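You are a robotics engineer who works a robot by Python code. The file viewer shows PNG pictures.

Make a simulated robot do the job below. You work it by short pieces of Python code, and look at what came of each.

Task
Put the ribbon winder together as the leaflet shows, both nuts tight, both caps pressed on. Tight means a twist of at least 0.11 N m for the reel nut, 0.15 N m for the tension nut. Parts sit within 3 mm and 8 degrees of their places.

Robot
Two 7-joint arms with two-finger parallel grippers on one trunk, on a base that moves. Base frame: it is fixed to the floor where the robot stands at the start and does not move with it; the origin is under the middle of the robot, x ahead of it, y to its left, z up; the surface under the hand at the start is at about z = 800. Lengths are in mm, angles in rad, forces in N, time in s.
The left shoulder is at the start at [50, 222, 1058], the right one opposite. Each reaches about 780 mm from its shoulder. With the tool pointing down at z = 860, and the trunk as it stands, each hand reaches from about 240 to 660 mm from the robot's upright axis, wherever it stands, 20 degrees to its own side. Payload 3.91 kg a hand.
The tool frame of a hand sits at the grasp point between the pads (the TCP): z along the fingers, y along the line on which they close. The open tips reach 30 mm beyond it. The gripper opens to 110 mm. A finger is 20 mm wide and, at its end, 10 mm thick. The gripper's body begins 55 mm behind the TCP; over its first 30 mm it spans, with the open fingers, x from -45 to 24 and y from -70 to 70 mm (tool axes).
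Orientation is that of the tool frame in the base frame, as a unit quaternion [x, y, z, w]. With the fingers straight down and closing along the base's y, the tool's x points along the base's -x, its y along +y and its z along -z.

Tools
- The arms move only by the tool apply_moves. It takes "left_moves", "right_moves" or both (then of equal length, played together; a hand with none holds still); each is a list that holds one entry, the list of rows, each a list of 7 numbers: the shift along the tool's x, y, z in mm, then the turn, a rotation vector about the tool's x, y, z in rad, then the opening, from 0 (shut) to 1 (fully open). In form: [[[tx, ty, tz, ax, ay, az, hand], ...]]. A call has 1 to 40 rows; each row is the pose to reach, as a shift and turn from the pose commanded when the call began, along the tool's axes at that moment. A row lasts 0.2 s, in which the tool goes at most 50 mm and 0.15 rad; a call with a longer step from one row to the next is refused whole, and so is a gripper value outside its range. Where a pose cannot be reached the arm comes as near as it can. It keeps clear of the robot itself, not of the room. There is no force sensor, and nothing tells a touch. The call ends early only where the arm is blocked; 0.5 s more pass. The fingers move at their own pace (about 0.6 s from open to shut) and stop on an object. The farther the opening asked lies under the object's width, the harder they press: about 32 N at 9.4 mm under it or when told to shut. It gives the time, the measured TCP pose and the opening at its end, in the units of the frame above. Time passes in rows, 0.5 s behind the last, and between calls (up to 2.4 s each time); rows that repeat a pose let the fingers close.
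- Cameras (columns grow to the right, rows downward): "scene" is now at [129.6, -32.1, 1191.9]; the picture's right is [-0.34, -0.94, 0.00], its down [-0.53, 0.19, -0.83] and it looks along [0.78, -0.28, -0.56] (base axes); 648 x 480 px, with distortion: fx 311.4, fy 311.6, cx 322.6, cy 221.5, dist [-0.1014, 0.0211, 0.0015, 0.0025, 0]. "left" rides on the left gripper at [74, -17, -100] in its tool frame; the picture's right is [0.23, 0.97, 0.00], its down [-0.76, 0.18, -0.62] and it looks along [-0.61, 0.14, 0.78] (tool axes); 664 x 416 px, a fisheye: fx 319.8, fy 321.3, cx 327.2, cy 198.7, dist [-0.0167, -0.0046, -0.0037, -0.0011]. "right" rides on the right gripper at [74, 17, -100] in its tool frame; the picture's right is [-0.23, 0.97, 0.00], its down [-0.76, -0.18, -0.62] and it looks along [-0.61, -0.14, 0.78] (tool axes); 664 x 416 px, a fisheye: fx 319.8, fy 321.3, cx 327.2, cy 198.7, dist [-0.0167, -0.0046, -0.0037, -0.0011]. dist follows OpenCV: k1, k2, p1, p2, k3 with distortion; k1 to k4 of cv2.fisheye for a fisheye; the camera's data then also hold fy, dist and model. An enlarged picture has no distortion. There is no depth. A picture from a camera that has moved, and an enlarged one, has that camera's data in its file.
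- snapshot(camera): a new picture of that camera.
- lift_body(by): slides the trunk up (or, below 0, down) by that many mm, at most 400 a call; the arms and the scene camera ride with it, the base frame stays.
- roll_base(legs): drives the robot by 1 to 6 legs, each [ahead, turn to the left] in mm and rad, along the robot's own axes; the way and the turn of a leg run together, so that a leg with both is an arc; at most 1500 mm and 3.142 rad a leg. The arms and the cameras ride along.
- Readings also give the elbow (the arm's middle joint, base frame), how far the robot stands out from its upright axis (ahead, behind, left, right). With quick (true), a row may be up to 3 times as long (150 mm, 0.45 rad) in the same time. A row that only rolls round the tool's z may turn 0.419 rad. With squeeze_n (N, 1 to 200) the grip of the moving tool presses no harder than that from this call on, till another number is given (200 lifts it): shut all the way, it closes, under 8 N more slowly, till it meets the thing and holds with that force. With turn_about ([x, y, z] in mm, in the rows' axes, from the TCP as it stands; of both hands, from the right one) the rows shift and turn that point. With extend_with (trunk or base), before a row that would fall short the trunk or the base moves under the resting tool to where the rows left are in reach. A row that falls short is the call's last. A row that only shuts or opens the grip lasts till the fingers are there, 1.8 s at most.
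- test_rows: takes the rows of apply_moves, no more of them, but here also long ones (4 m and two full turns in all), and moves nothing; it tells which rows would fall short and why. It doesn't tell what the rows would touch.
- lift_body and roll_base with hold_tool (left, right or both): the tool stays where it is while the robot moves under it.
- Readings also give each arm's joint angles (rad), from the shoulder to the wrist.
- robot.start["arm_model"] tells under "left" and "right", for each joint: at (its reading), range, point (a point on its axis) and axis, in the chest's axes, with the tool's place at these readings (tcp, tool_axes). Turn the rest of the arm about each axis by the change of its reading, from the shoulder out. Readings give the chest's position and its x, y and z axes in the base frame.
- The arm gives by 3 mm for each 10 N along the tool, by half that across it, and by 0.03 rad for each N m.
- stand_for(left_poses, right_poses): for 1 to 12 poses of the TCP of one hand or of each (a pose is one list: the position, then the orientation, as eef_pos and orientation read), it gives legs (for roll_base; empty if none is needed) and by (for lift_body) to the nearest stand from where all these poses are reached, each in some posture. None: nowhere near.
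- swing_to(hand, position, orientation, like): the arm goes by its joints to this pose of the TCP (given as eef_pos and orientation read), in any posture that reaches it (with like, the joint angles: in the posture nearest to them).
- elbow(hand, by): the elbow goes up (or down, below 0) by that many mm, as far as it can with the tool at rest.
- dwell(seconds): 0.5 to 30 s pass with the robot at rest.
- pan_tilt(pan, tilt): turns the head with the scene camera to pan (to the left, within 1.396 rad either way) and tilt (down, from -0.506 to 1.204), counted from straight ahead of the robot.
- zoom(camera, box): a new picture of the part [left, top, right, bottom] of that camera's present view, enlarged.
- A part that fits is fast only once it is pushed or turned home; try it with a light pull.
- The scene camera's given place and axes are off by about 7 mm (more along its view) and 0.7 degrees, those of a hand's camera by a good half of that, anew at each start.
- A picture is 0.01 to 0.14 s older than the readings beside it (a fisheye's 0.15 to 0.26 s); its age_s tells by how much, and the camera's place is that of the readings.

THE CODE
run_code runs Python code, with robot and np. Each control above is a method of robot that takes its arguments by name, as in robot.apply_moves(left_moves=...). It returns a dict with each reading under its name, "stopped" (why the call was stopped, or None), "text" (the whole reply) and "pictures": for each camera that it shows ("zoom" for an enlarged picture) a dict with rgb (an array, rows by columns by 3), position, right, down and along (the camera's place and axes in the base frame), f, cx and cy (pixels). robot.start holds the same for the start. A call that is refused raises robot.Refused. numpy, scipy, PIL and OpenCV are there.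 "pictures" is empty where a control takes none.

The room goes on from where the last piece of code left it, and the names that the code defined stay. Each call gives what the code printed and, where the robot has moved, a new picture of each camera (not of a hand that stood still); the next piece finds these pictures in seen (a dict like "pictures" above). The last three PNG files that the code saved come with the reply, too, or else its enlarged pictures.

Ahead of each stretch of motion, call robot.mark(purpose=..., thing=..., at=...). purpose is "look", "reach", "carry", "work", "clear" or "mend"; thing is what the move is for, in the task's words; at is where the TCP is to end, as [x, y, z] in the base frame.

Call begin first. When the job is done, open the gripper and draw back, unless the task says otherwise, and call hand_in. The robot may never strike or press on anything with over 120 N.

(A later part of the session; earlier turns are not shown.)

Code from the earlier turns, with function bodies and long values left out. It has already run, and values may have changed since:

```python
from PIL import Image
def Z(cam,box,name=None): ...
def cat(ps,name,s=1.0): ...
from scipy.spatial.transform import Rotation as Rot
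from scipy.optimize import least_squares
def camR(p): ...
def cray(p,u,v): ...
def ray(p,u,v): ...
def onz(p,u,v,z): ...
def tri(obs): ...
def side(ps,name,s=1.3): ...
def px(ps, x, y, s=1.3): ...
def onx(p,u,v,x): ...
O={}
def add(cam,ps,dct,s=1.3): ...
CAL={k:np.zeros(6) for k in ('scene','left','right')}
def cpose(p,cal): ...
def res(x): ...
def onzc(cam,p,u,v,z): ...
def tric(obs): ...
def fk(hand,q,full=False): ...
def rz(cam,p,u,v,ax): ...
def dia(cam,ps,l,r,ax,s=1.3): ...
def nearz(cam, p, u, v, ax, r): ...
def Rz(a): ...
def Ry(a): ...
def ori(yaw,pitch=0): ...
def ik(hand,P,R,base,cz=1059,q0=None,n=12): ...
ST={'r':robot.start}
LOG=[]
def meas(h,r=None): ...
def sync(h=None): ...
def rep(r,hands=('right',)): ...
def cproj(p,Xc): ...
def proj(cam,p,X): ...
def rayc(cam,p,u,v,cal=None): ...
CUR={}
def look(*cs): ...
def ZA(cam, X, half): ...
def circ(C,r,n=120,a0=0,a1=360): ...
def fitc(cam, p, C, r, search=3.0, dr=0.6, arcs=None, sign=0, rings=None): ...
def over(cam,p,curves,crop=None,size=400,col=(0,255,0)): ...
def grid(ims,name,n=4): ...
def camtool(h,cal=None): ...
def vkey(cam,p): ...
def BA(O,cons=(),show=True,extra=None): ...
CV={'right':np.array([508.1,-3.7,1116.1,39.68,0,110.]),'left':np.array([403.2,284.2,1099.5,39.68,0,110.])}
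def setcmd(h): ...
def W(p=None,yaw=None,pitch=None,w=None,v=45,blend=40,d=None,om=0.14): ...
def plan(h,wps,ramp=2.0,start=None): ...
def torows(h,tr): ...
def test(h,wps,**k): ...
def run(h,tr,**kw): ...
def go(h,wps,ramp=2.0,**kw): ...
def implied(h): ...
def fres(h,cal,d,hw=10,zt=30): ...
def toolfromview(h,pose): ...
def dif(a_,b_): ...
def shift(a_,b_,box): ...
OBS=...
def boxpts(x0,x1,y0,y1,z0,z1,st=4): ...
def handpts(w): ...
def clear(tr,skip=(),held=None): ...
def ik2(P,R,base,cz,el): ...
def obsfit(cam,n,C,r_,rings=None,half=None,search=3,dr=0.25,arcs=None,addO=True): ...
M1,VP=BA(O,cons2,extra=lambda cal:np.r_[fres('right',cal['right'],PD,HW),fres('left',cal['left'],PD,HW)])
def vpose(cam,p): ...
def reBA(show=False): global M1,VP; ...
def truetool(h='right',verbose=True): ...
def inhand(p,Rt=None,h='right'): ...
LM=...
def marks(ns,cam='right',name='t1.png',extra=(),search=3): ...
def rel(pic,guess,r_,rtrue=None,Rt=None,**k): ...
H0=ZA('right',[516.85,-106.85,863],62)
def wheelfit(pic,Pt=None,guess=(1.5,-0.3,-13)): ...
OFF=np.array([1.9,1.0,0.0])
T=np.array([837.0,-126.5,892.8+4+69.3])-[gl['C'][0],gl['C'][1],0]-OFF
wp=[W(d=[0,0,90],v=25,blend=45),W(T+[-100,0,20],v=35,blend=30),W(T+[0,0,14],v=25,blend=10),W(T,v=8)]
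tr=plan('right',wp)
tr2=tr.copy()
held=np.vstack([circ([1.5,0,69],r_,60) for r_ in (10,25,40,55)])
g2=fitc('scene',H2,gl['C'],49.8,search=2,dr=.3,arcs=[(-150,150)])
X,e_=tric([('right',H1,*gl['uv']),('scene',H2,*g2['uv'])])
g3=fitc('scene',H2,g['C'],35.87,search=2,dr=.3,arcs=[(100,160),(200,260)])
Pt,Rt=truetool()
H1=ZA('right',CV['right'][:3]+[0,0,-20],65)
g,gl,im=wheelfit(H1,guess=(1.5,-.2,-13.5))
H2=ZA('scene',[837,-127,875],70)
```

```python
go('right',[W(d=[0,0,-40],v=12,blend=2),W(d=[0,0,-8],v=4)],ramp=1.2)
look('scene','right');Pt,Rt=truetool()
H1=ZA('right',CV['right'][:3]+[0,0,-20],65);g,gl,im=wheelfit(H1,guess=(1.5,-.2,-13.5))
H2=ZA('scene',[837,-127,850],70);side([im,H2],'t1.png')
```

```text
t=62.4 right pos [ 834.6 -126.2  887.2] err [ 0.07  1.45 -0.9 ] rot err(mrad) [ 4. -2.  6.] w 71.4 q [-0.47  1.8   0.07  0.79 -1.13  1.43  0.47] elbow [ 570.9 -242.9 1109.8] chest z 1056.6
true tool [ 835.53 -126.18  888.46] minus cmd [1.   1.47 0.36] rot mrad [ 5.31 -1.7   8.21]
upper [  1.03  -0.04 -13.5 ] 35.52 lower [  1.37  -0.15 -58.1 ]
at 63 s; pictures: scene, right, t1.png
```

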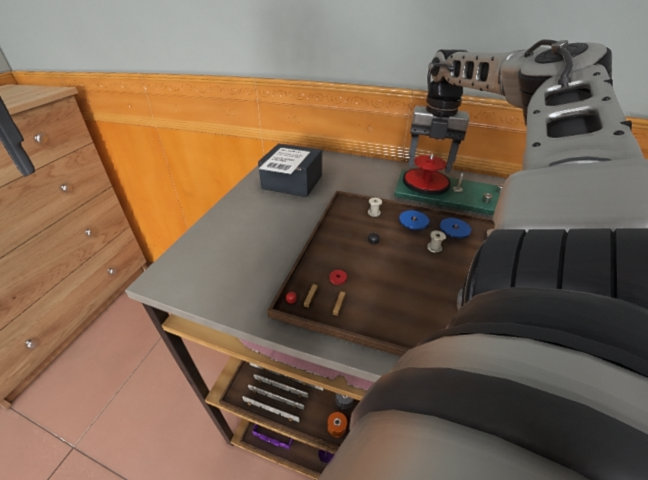

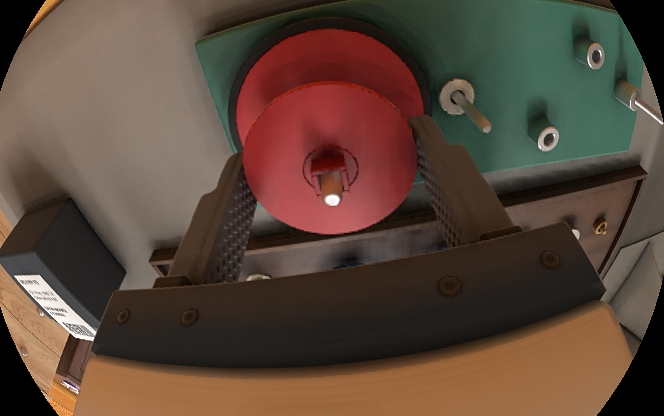

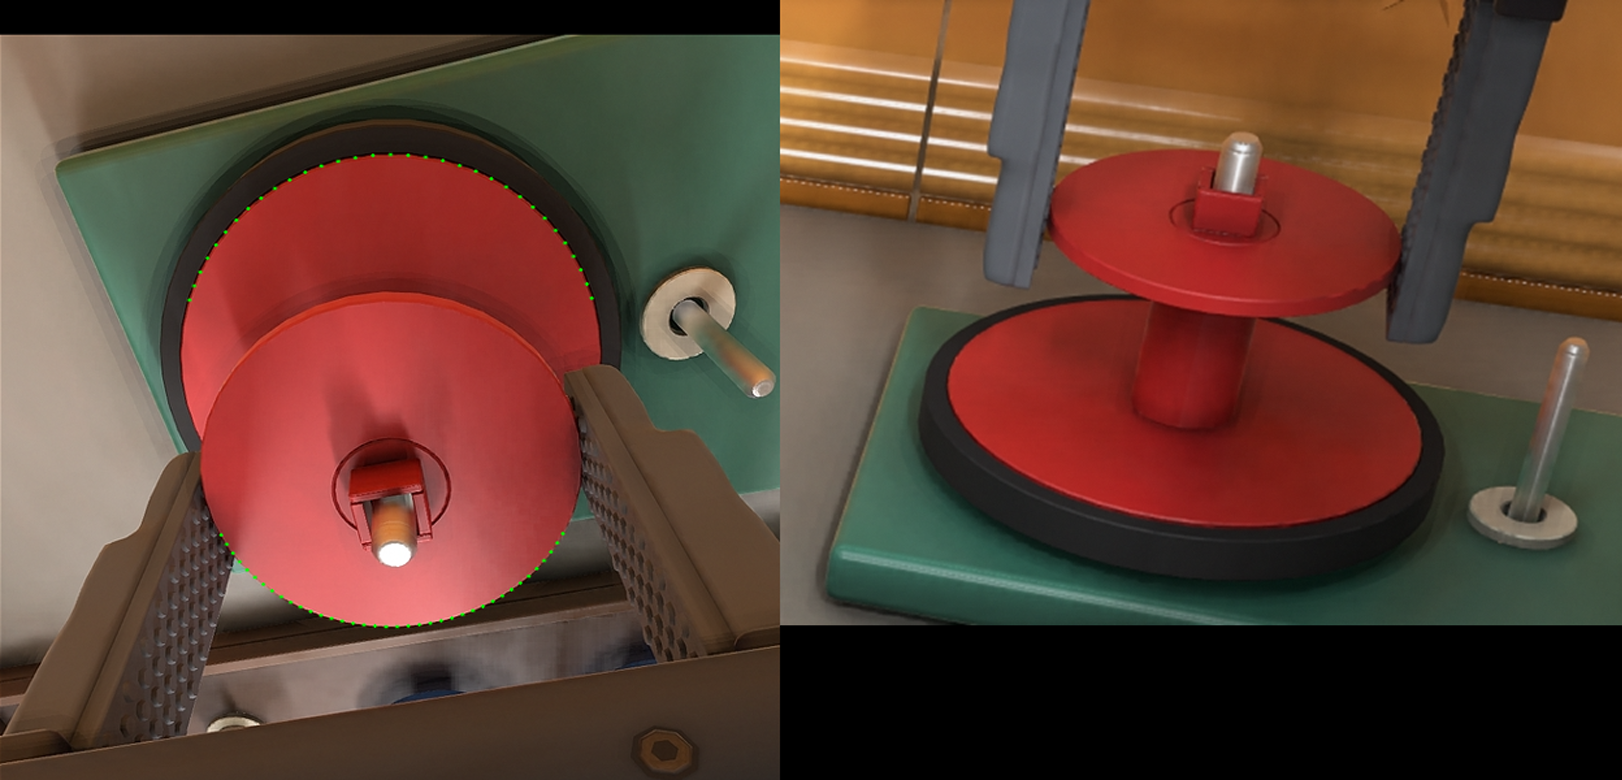

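```python
robot.mark(purpose='clear',thing='red crank wheel',at=[835,-127,958])
go('right',[W(w=86)],ramp=0)
z0=ST['r']['chest position'][2]
r=robot.lift_body(by=70)
for h in CV: CV[h][2]+=70;setcmd(h)
rep(r);print(r['trunk travel left (down, up)'])
for k in ('wheel','wheelU','wheelS'): del OBS[k]
OBS.update(wheel=(837,-126.5,55,830),wheelU=(837,-126.5,36,874.5),wheelS=(837,-126.5,9,883))
OFF=np.array([1.8,-0.5,-1.0])
T=np.array([511.45,-217.2,922])-OFF
wp=[W([640,-190,950],w=34,blend=60),W(T,v=30)]
tr=plan('right',wp);clear(tr);test('right',wp+[W(T-[0,0,66])])
```

```text
t=63.5 right pos [ 834.8 -126.5  887.1] err [ 0.27  1.15 -1.  ] rot err(mrad) [ 6. -2.  6.] w 86.2 q [-0.47  1.8   0.07  0.79 -1.13  1.43  0.47] elbow [ 570.9 -242.9 1109.8] chest z 1056.6
t=65.0 right pos [ 835.7 -126.5  956.9] err [ 1.17  1.15 -1.2 ] rot err(mrad) [ 2. -4.  8.] w 86.2 q [-0.48  1.8   0.09  0.79 -1.14  1.43  0.47] elbow [ 570.3 -241.8 1174.8] chest z 1124.5
[-369.0, 113.0]
clearance [('spindleT', 16.7), ('p1', 46.2), ('wheelS', 51.3), ('wheelU', 52.1), ('p2', 69.1)]
13 rows
every row is in reach
at 65 s; pictures: scene, right, left
```

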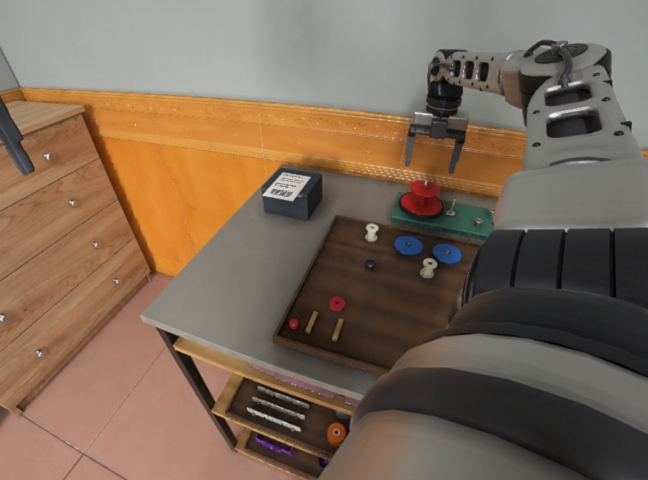

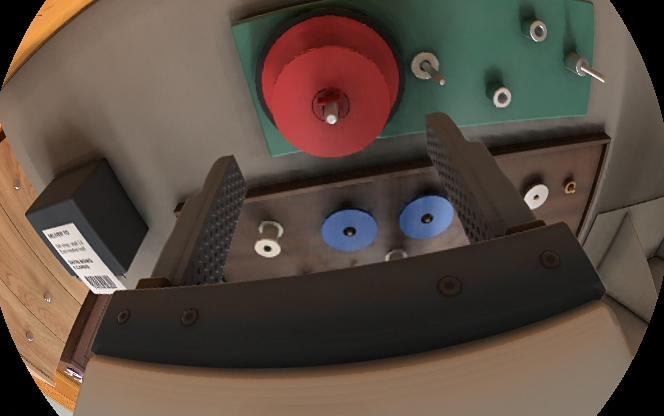

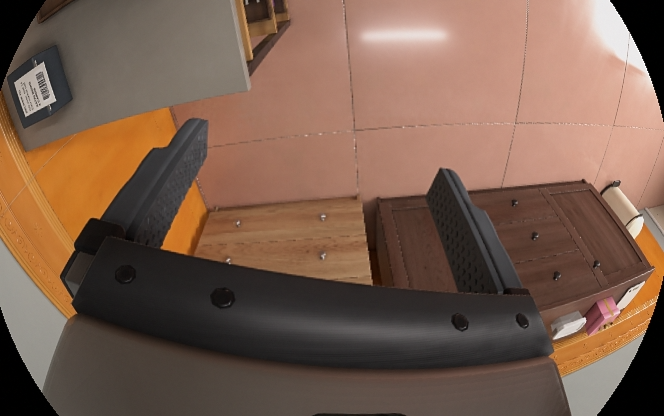

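```python
robot.mark(purpose='reach',thing='black reel spindle',at=(T-[0,0,64]).tolist())
run('right',tr);look('scene','right')
LM['spin']=(2.6,[])
fr=obsfit('right','sR',[511.45,-217.2,822],17.7,arcs=[(-110,110)],search=3,dr=.5,half=30)
fs=marks(['spin','core','nut2','felt'],extra=[fr['im']])
H1=ZA('right',[511.45,-217.2,850],45);H2=ZA('right',[505,-342,820],45);side([H1,H2],'t2.png')
```

```text
t=68.0 right pos [ 509.7 -218.1  922.1] err [ 0.05 -1.4  -0.9 ] rot err(mrad) [8. 0. 6.] w 33.7 q [ 0.79  2.56 -1.46  2.47 -1.4   0.86  1.1 ] elbow [ 392.9 -408.3 1297.1] chest z 1126.7
right sR [ 510.85 -219.33  822.  ] r 17.485 s 2.24
right spin [ 511.89 -220.49  878.43] r 2.658 s 2.49
right core [ 549.69 -293.92  832.81] r 6.398 s 5.72
right nut2 [ 474.64 -386.74  822.22] r 3.385 s 7.58
right felt [486.86 -10.46 812.64] r 3.437 s 5.2
at 68 s; pictures: scene, right, t1.png, t2.png
```

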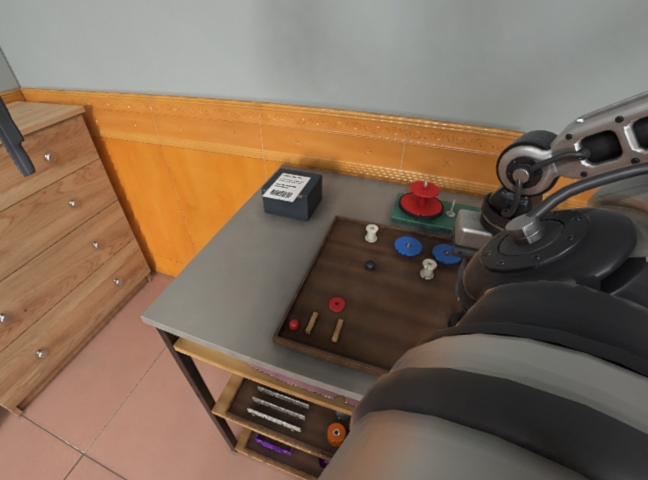

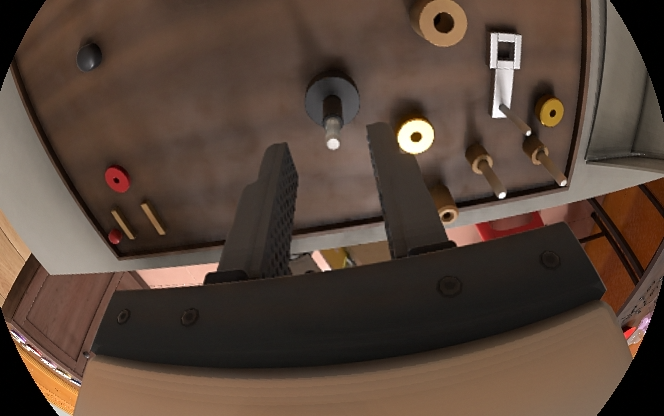

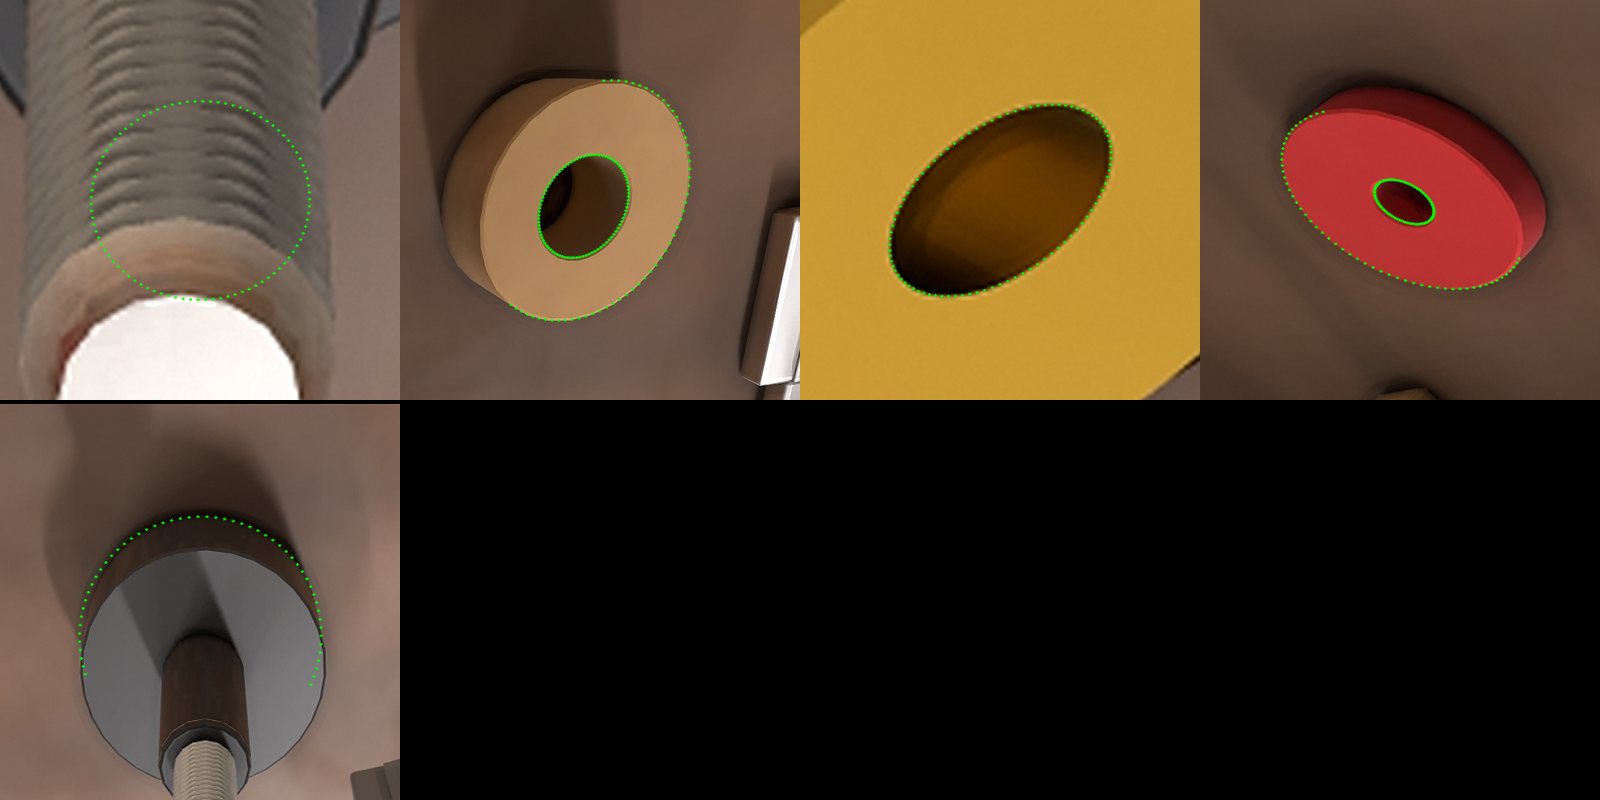

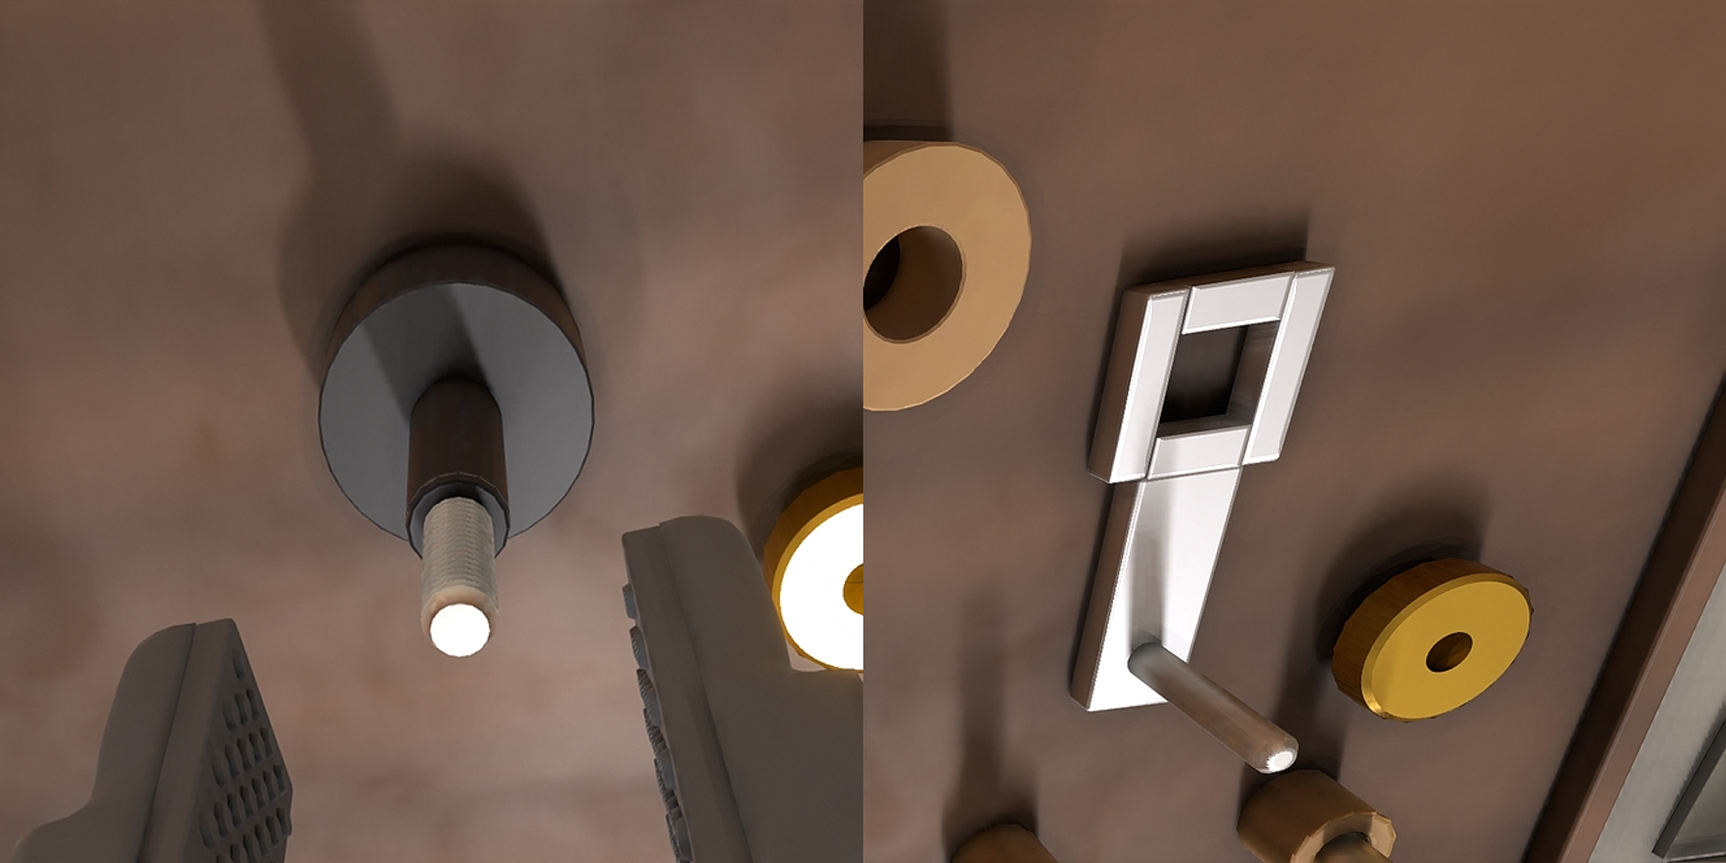

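```python
O['spin'].pop();O['sR'].pop()
add('right',[H1,H2],dict(spin=(460,630),cpin=(1280,760)))
def PnP(cam,show=True):
    key=vkey(cam,CUR[cam]);ob=[(n,o) for n in O if n in M1 for o in O[n] if vkey(o[0],o[1])==key]
    P0,R0=cpose(CUR[cam],CAL[cam]);X=np.array([M1[n] for n,o in ob]);D=np.array([cray(*o[1:4]) for n,o in ob]);w=np.array([o[4] if len(o)>4 else .0008 for n,o in ob])
    def rs(x):
        R=Rot.from_rotvec(x[3:]).as_matrix()@R0;v=(X-P0-x[:3])@R;v/=np.linalg.norm(v,axis=1)[:,None]
        return np.r_[((v-D)/(w[:,None]+.0004)).ravel(),x[:3]/2.0,x[3:]/.003]
    so=least_squares(rs,np.zeros(6),loss='soft_l1',f_scale=2,x_scale='jac');x=so.x
    VP[key]=(P0+x[:3],Rot.from_rotvec(x[3:]).as_matrix()@R0)
    if show: print('PnP shift',x[:3],x[3:]*1000,{n:round(float(np.linalg.norm(so.fun[3*i:3*i+3])*(w[i]+.0004)*np.linalg.norm(X[i]-P0)),2) for i,(n,o) in enumerate(ob)})
PnP('right');Pt,Rt=truetool()
g=fitc('right',H1,[511.45,-217.2,821.5],17.6,search=2,dr=.5,arcs=[(-150,150)]);print(g['C'],g['r'])
o_,d_=rayc('right',H1,*g['uv']);print('roller top z by axis',rz('right',H1,*g['uv'],M1['spin']))
print(onzc('right',*px([H1,H2],460,630),878.4))
Image.fromarray(over('right',H1,g['draw'],size=600)).save('t1.png')
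```

```text
PnP shift [ 4.54  1.64 -0.29] [-0.89 -0.42 -0.2 ] {'felt': 0.03, 'nut2': 0.08, 'cpin': 0.37, 'core': 0.06, 'spin': 0.09}
true tool [ 514.82 -216.99  921.92] minus cmd [ 5.17 -0.29 -1.08] rot mrad [7.1  1.18 5.88]
[ 510.86 -217.22  821.5 ] 17.60671776842915
roller top z by axis (np.float64(0.07009091190151322), np.float64(823.0003360672881))
[ 511.42 -217.35  878.4 ]
at 68 s; pictures: t1.png
```

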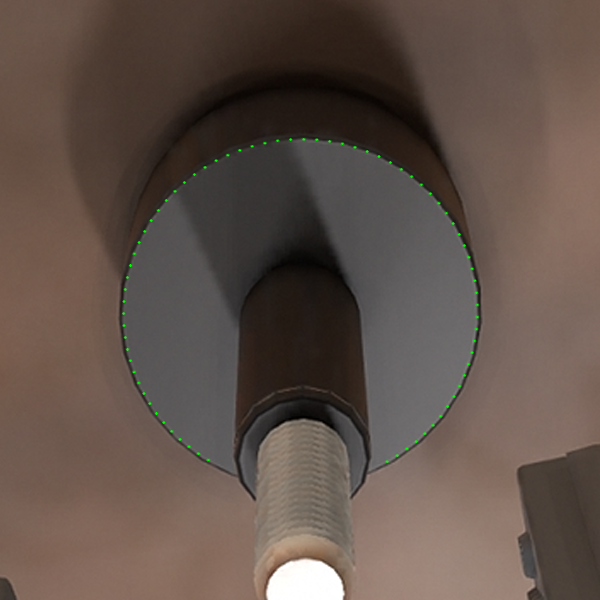

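```python
print(ST['r']['robot x, y, heading'],ST['r']['chest position'],ST['r']['chest axes'],CUR['scene']['position'])
f2=[obsfit('scene',n,M1[n],*LM[n],search=5) for n in ('rollL','rollR','felt')]
f3=obsfit('scene','wU2',[837,-126.55,874.3],35.87,arcs=[(100,160),(200,260)],search=5,half=50,dr=.1,addO=False)
grid([x['im'] for x in f2+[f3]],'t1.png')
for h,cv,r in LOG[-8:]: print(r['t'],r['robot x, y, heading'],r['chest position'])
```

```text
[61.1, -160.1, 1.218] [56.2, -160.0, 1126.7] [[0.3429, 0.9394, 0.0], [-0.9394, 0.3429, 0.0], [0.0, 0.0, 1.0]] [ 158.6  -92.6 1256.5]
scene rollL [692.75 -30.54 836.27] r 4.399 s 6.78
scene rollR [ 618.99 -157.22  836.39] r 4.388 s 6.78
scene felt [492.14  -9.72 812.64] r 3.427 s 5.13
scene wU2 [ 835.47 -126.57  874.3 ] r 35.797 s 3.72
53.3 [61.0, -160.0, 1.218] [56.4, -158.6, 1056.4]
54.3 [61.0, -160.1, 1.218] [56.4, -158.5, 1056.2]
55.3 [61.0, -160.0, 1.218] [56.3, -158.6, 1056.2]
59.0 [61.0, -160.1, 1.218] [56.5, -158.6, 1056.6]
60.7 [61.0, -160.1, 1.218] [56.4, -158.6, 1056.6]
62.4 [61.1, -160.1, 1.218] [56.4, -158.6, 1056.6]
63.5 [61.0, -160.1, 1.218] [56.3, -158.6, 1056.6]
68.0 [61.1, -160.1, 1.218] [56.2, -160.0, 1126.7]
at 68 s; pictures: t1.png
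```

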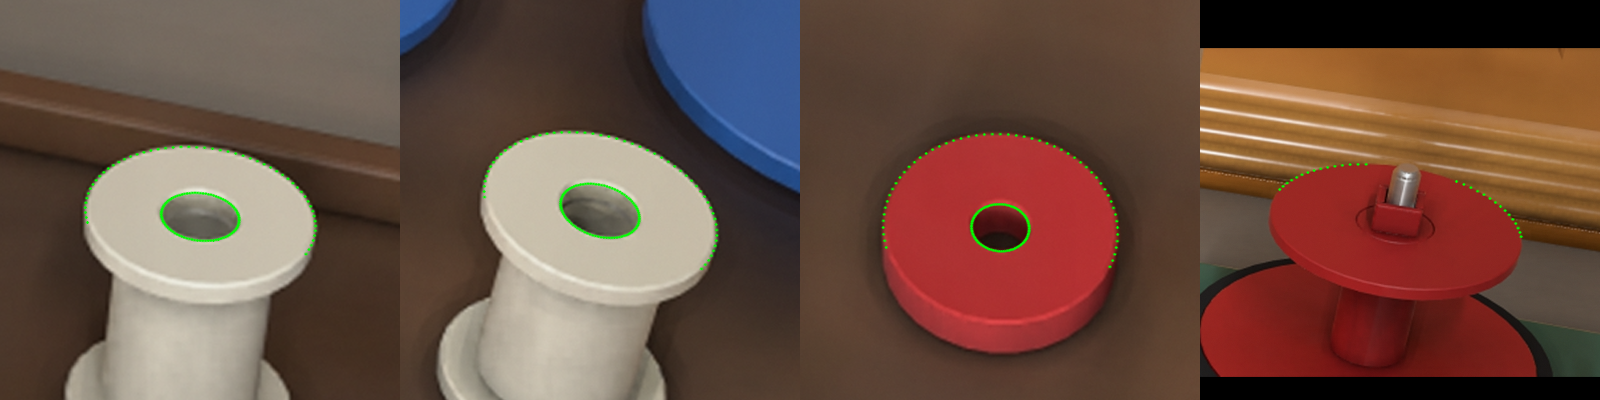

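```python
old=CUR['right'];r=robot.snapshot(camera='right');new=r['pictures']['right'];print(r['text'],r.get('t'),new['age_s'],old['age_s'],new['position'],old['position'])
for n,bx in dict(spin=(300,70,365,152),core=(410,2,470,50),felt=(100,160,135,198)).items(): print(n,shift(old,new,bx))
H3=ZA('right',[511.45,-217.2,850],45);print(H3['rgb'].shape,H3['f'],H1['f'],H3['cx'],H1['cx'],H3['cy'],H1['cy'])
g=fitc('right',H3,[511.45,-217.2,822.5],17.6,search=5,dr=.5,arcs=[(-150,150)]);print(g['C'],g['r'])
```

```text
taken None 0.252 0.252 [ 584.5 -235.9 1022. ] [ 584.5 -235.9 1022. ]
spin (array([ 0.01, -0.01]), 1.0)
core (array([-0.  ,  0.02]), 1.0)
felt (array([0.01, 0.02]), 0.999)
(664, 664, 3) 1197.6 1178.6 310.7 330.5 662.3 686.5
[ 511.26 -217.29  822.5 ] 17.51289707413942
at 68 s; pictures: 262_zoom.png
```

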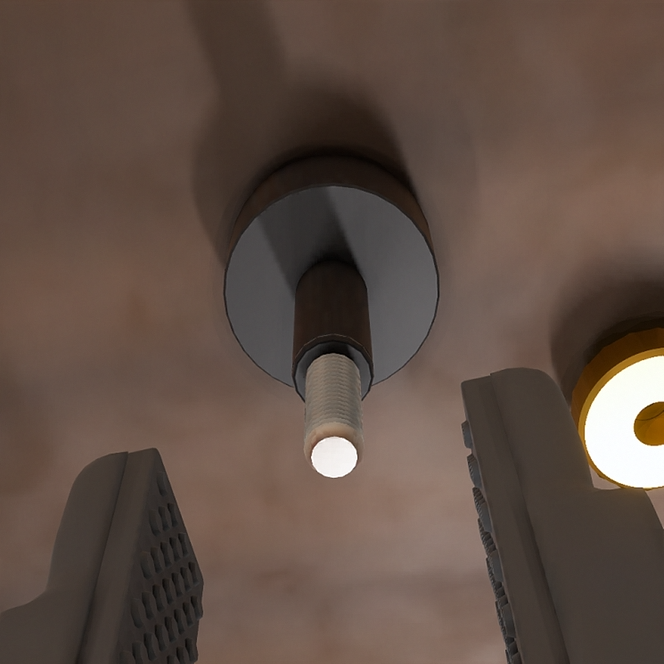

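```python
def settle(tr,n=1): return np.vstack([tr]+[tr[-1:]]*n)
def go(h,wps,ramp=2.0,st=0,**kw): return run(h,settle(plan(h,wps,ramp),st),**kw)
Pk=np.array([510.5,-216.7,859])
robot.mark(purpose='reach',thing='black reel spindle',at=Pk.tolist())
go('right',[W(Pk,w=24,v=20)],ramp=1.5)
go('right',[W(w=0)],ramp=0,squeeze_n=30)
look('right');H0=ZA('right',[511.45,-217.2,850],45)
def spinfit(pic,Pt=None,guess=(0,0,-35.2)):
    q=inhand(pic) if Pt is None else pic;b_=np.array(guess)+(0 if Pt is None else Pt)
    g=fitc('right',q,b_,17.5,search=2.5,dr=.02,arcs=[(-55,55)]);gt=fitc('right',q,b_+[0,0,55.6],2.75,search=2.5,dr=.3)
    print('roller',g['C'],round(g['r'],2),'top',gt['C'],round(gt['r'],2));return g,gt,over('right',q,g['draw']+gt['draw'],size=700)
g,gt,im=spinfit(H0);Image.fromarray(im).save('t1.png')
fs=marks(['core','nut1','nut2','felt'],name='t2.png');PnP('right');Pt,Rt=truetool()
```

```text
t=69.3 right pos [ 512.7 -216.7  858.9] err [ 2.2  0.  -0.1] rot err(mrad) [4. 4. 6.] w 23.9 q [ 0.76  2.35 -1.65  2.42 -1.69  0.71  1.31] elbow [ 446.4 -393.7 1266.8] chest z 1127.2
t=70.0 right pos [ 511.4 -216.7  857.3] err [ 0.9  0.  -1.7] rot err(mrad) [0. 0. 6.] w 10.7 q [ 0.76  2.35 -1.65  2.42 -1.7   0.71  1.32] elbow [ 447.7 -395.4 1266.2] chest z 1127.2
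roller [ -0.41  -0.   -35.2 ] 17.51 top [-1.55  0.12 20.4 ] 2.99
right core [ 553.27 -292.07  832.81] r 6.415 s 5.64
right nut1 [ 473.4  -268.79  822.1 ] r 4.416 s 9.43
right nut2 [ 477.9  -384.97  822.22] r 3.393 s 7.76
right felt [489.72  -5.44 812.64] r 3.484 s 5.26
PnP shift [ 0.74 -0.34 -1.15] [-3.61 -0.25  0.25] {'felt': 0.07, 'nut2': 0.06, 'nut1': 0.03, 'core': 0.01}
true tool [ 511.72 -216.94  857.17] minus cmd [ 1.22 -0.24 -1.83] rot mrad [-2.15  3.29  5.52]
at 70 s; pictures: scene, right, t1.png, t2.png
```

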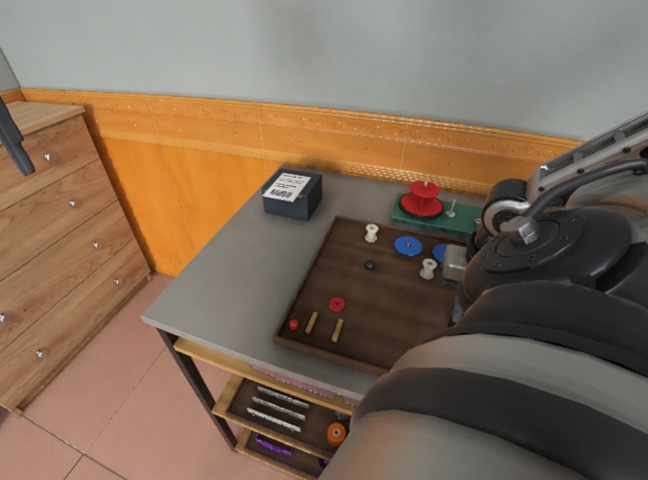

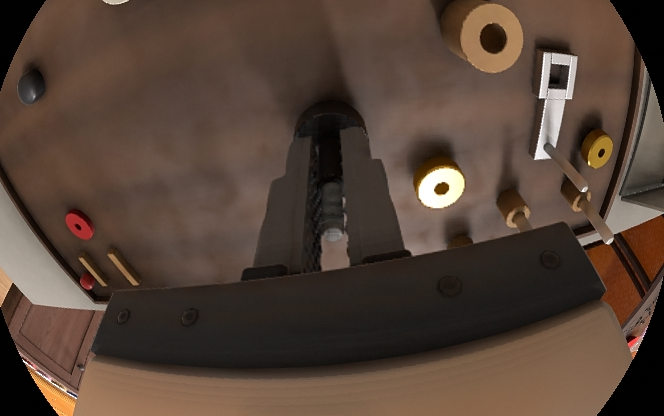

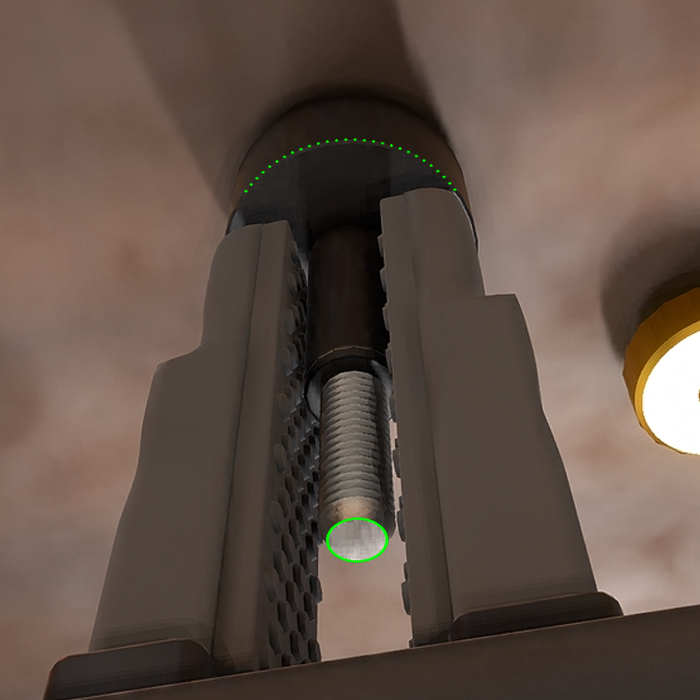

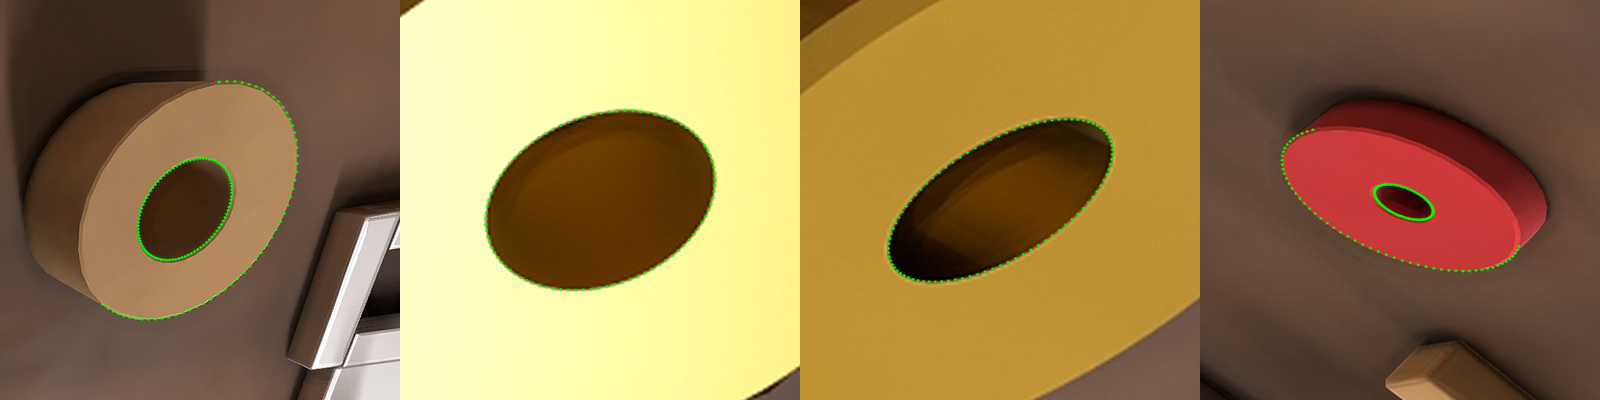

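```python
del OBS['spindle'],OBS['spindleT']
OFF=np.array([1.6,0.8,-0.5])
T=np.array([835.05,-199.95,858.9+3.5+50])-[-0.3,0,0]-OFF
robot.mark(purpose='carry',thing='black reel spindle',at=[T[0],T[1],868])
wp=[W(d=[0,0,60],v=25,blend=35),W(T+[-100,0,20],v=38,blend=30),W(T+[0,0,14],v=25,blend=10),W(T,v=8)]
tr=settle(plan('right',wp));tr2=tr.copy();tr2[:,5]=11
clear(tr2,held=np.vstack([circ([0,0,50],r_,30) for r_ in (2,10,18)]));test('right',wp+[W(T-[0,0,46])]);run('right',tr)
look('scene','right')
H1=ZA('right',T+[0,0,-30],50);H2=ZA('scene',[835,-200,865],50);side([H1,H2],'t2.png')
fs=marks(['s1','s2','p1t','ttop']);PnP('right');Pt,Rt=truetool()
g,gt,im=spinfit(H1,Pt,guess=(-.3,0,-34.2));Image.fromarray(im).save('t3.png')
```

```text
clearance [('p2', 2.9), ('wheelU', 20.4), ('nut1', 31.2), ('wheel', 32.9), ('rollR', 43.1)]
17 rows
every row is in reach
t=73.6 right pos [ 833.6 -199.2  912.3] err [-0.15  1.55 -0.6 ] rot err(mrad) [0. 0. 6.] w 10.7 q [ 0.69  1.66 -0.97  0.82 -1.32  1.42  0.38] elbow [ 562.3 -288.6 1146. ] chest z 1126.7
right s1 [ 806.32 -260.78  830.58] r 4.951 s 3.56
right s2 [ 861.54 -297.23  830.64] r 4.948 s 3.48
right p1t [ 837.61 -125.94  892.7 ] r 2.051 s 4.24
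right ttop [ 832.12 -346.99  866.42] r 1.985 s 3.74
PnP shift [-1.03 -0.19 -0.64] [-0.26  0.31 -0.8 ] {'s1': 0.04, 's2': 0.05, 'ttop': 0.03, 'p1t': 0.01}
true tool [ 834.86 -199.18  912.07] minus cmd [ 1.11  1.57 -0.83] rot mrad [0.86 1.27 5.04]
roller [ 834.4  -199.1   877.87] 17.48 top [ 834.38 -199.29  933.47] 2.95
at 74 s; pictures: scene, right, t2.png, t1.png, t3.png
```

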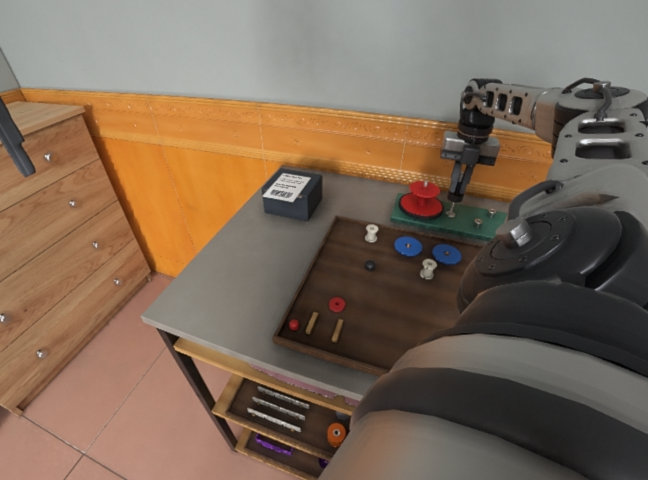

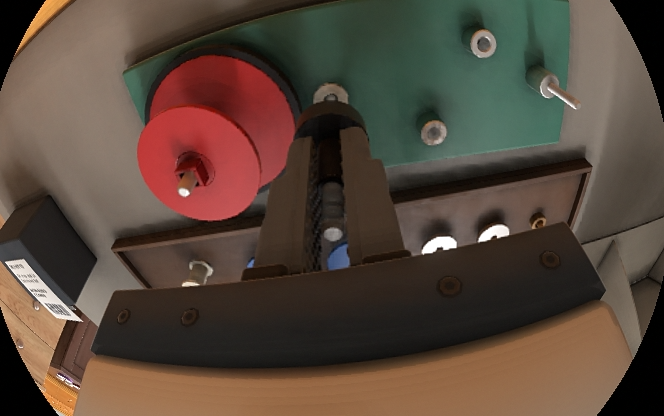

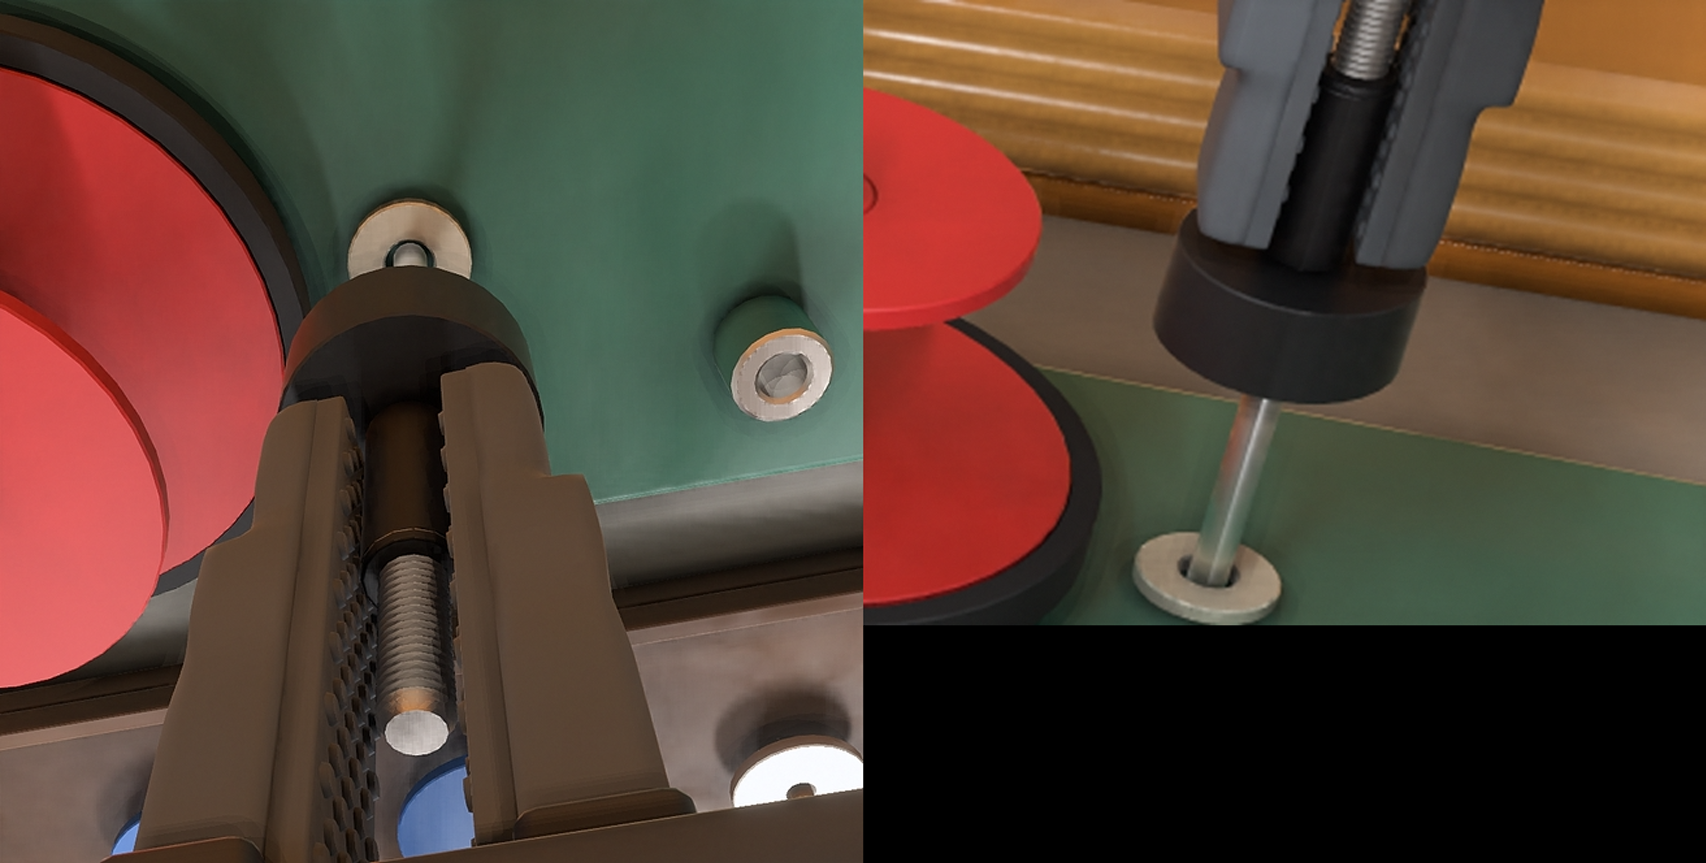

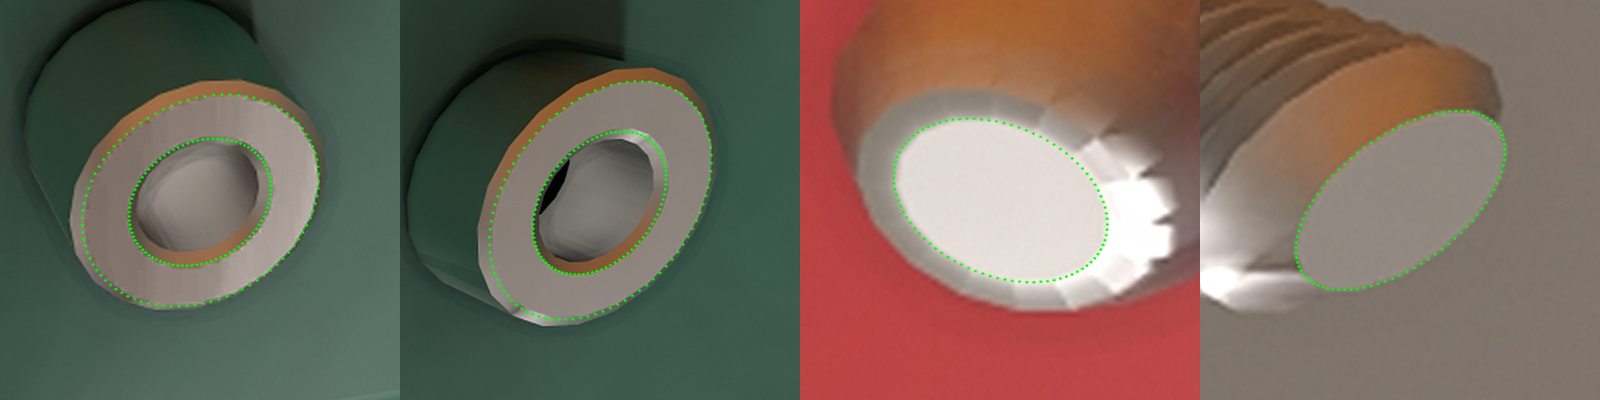

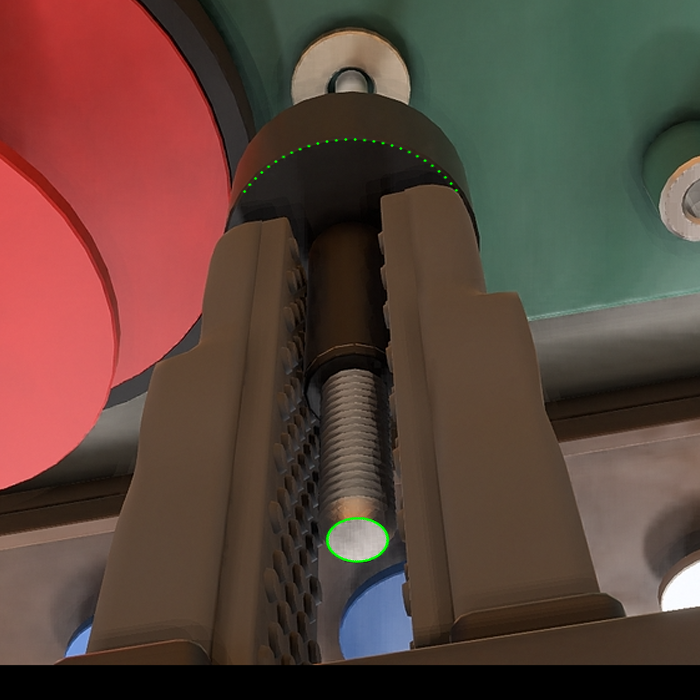

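```python
go('right',[W(d=[0.65,-.9,-1.5],v=2.5,blend=.5),W(d=[0,0,-7.5],v=3,blend=1),W(d=[0,0,-20],v=8)],ramp=1,st=1)
look('scene','right')
H1=ZA('right',CV['right'][:3]+[0,0,-30],50);H2=ZA('scene',[835,-200,840],40);side([H1,H2],'t2.png')
fs=marks(['s1','s2','p1t','ttop']);PnP('right');Pt,Rt=truetool()
g,gt,im=spinfit(H1,Pt,guess=(-.3,0,-34.2))
```

```text
t=75.5 right pos [ 834.3 -200.   882.6] err [-0.1   1.65 -1.3 ] rot err(mrad) [0. 0. 6.] w 10.7 q [ 0.65  1.63 -1.03  0.79 -1.27  1.34  0.36] elbow [ 563.4 -284.8 1136.8] chest z 1126.7
right s1 [ 805.93 -261.66  830.58] r 4.968 s 4.54
right s2 [ 861.4  -298.32  830.64] r 4.967 s 3.85
right p1t [ 837.44 -125.99  892.7 ] r 2.051 s 3.87
right ttop [ 831.56 -348.59  866.42] r 1.996 s 3.61
PnP shift [-1.26  0.37 -1.09] [ 1.06 -0.2   0.21] {'s1': 0.03, 's2': 0.04, 'ttop': 0.04, 'p1t': 0.01}
true tool [ 836.03 -200.38  882.23] minus cmd [ 1.63  1.27 -1.67] rot mrad [1.07 1.37 4.68]
roller [ 835.54 -200.3   848.03] 17.48 top [ 835.55 -200.52  903.63] 2.96
at 76 s; pictures: scene, right, t2.png, t1.png
```

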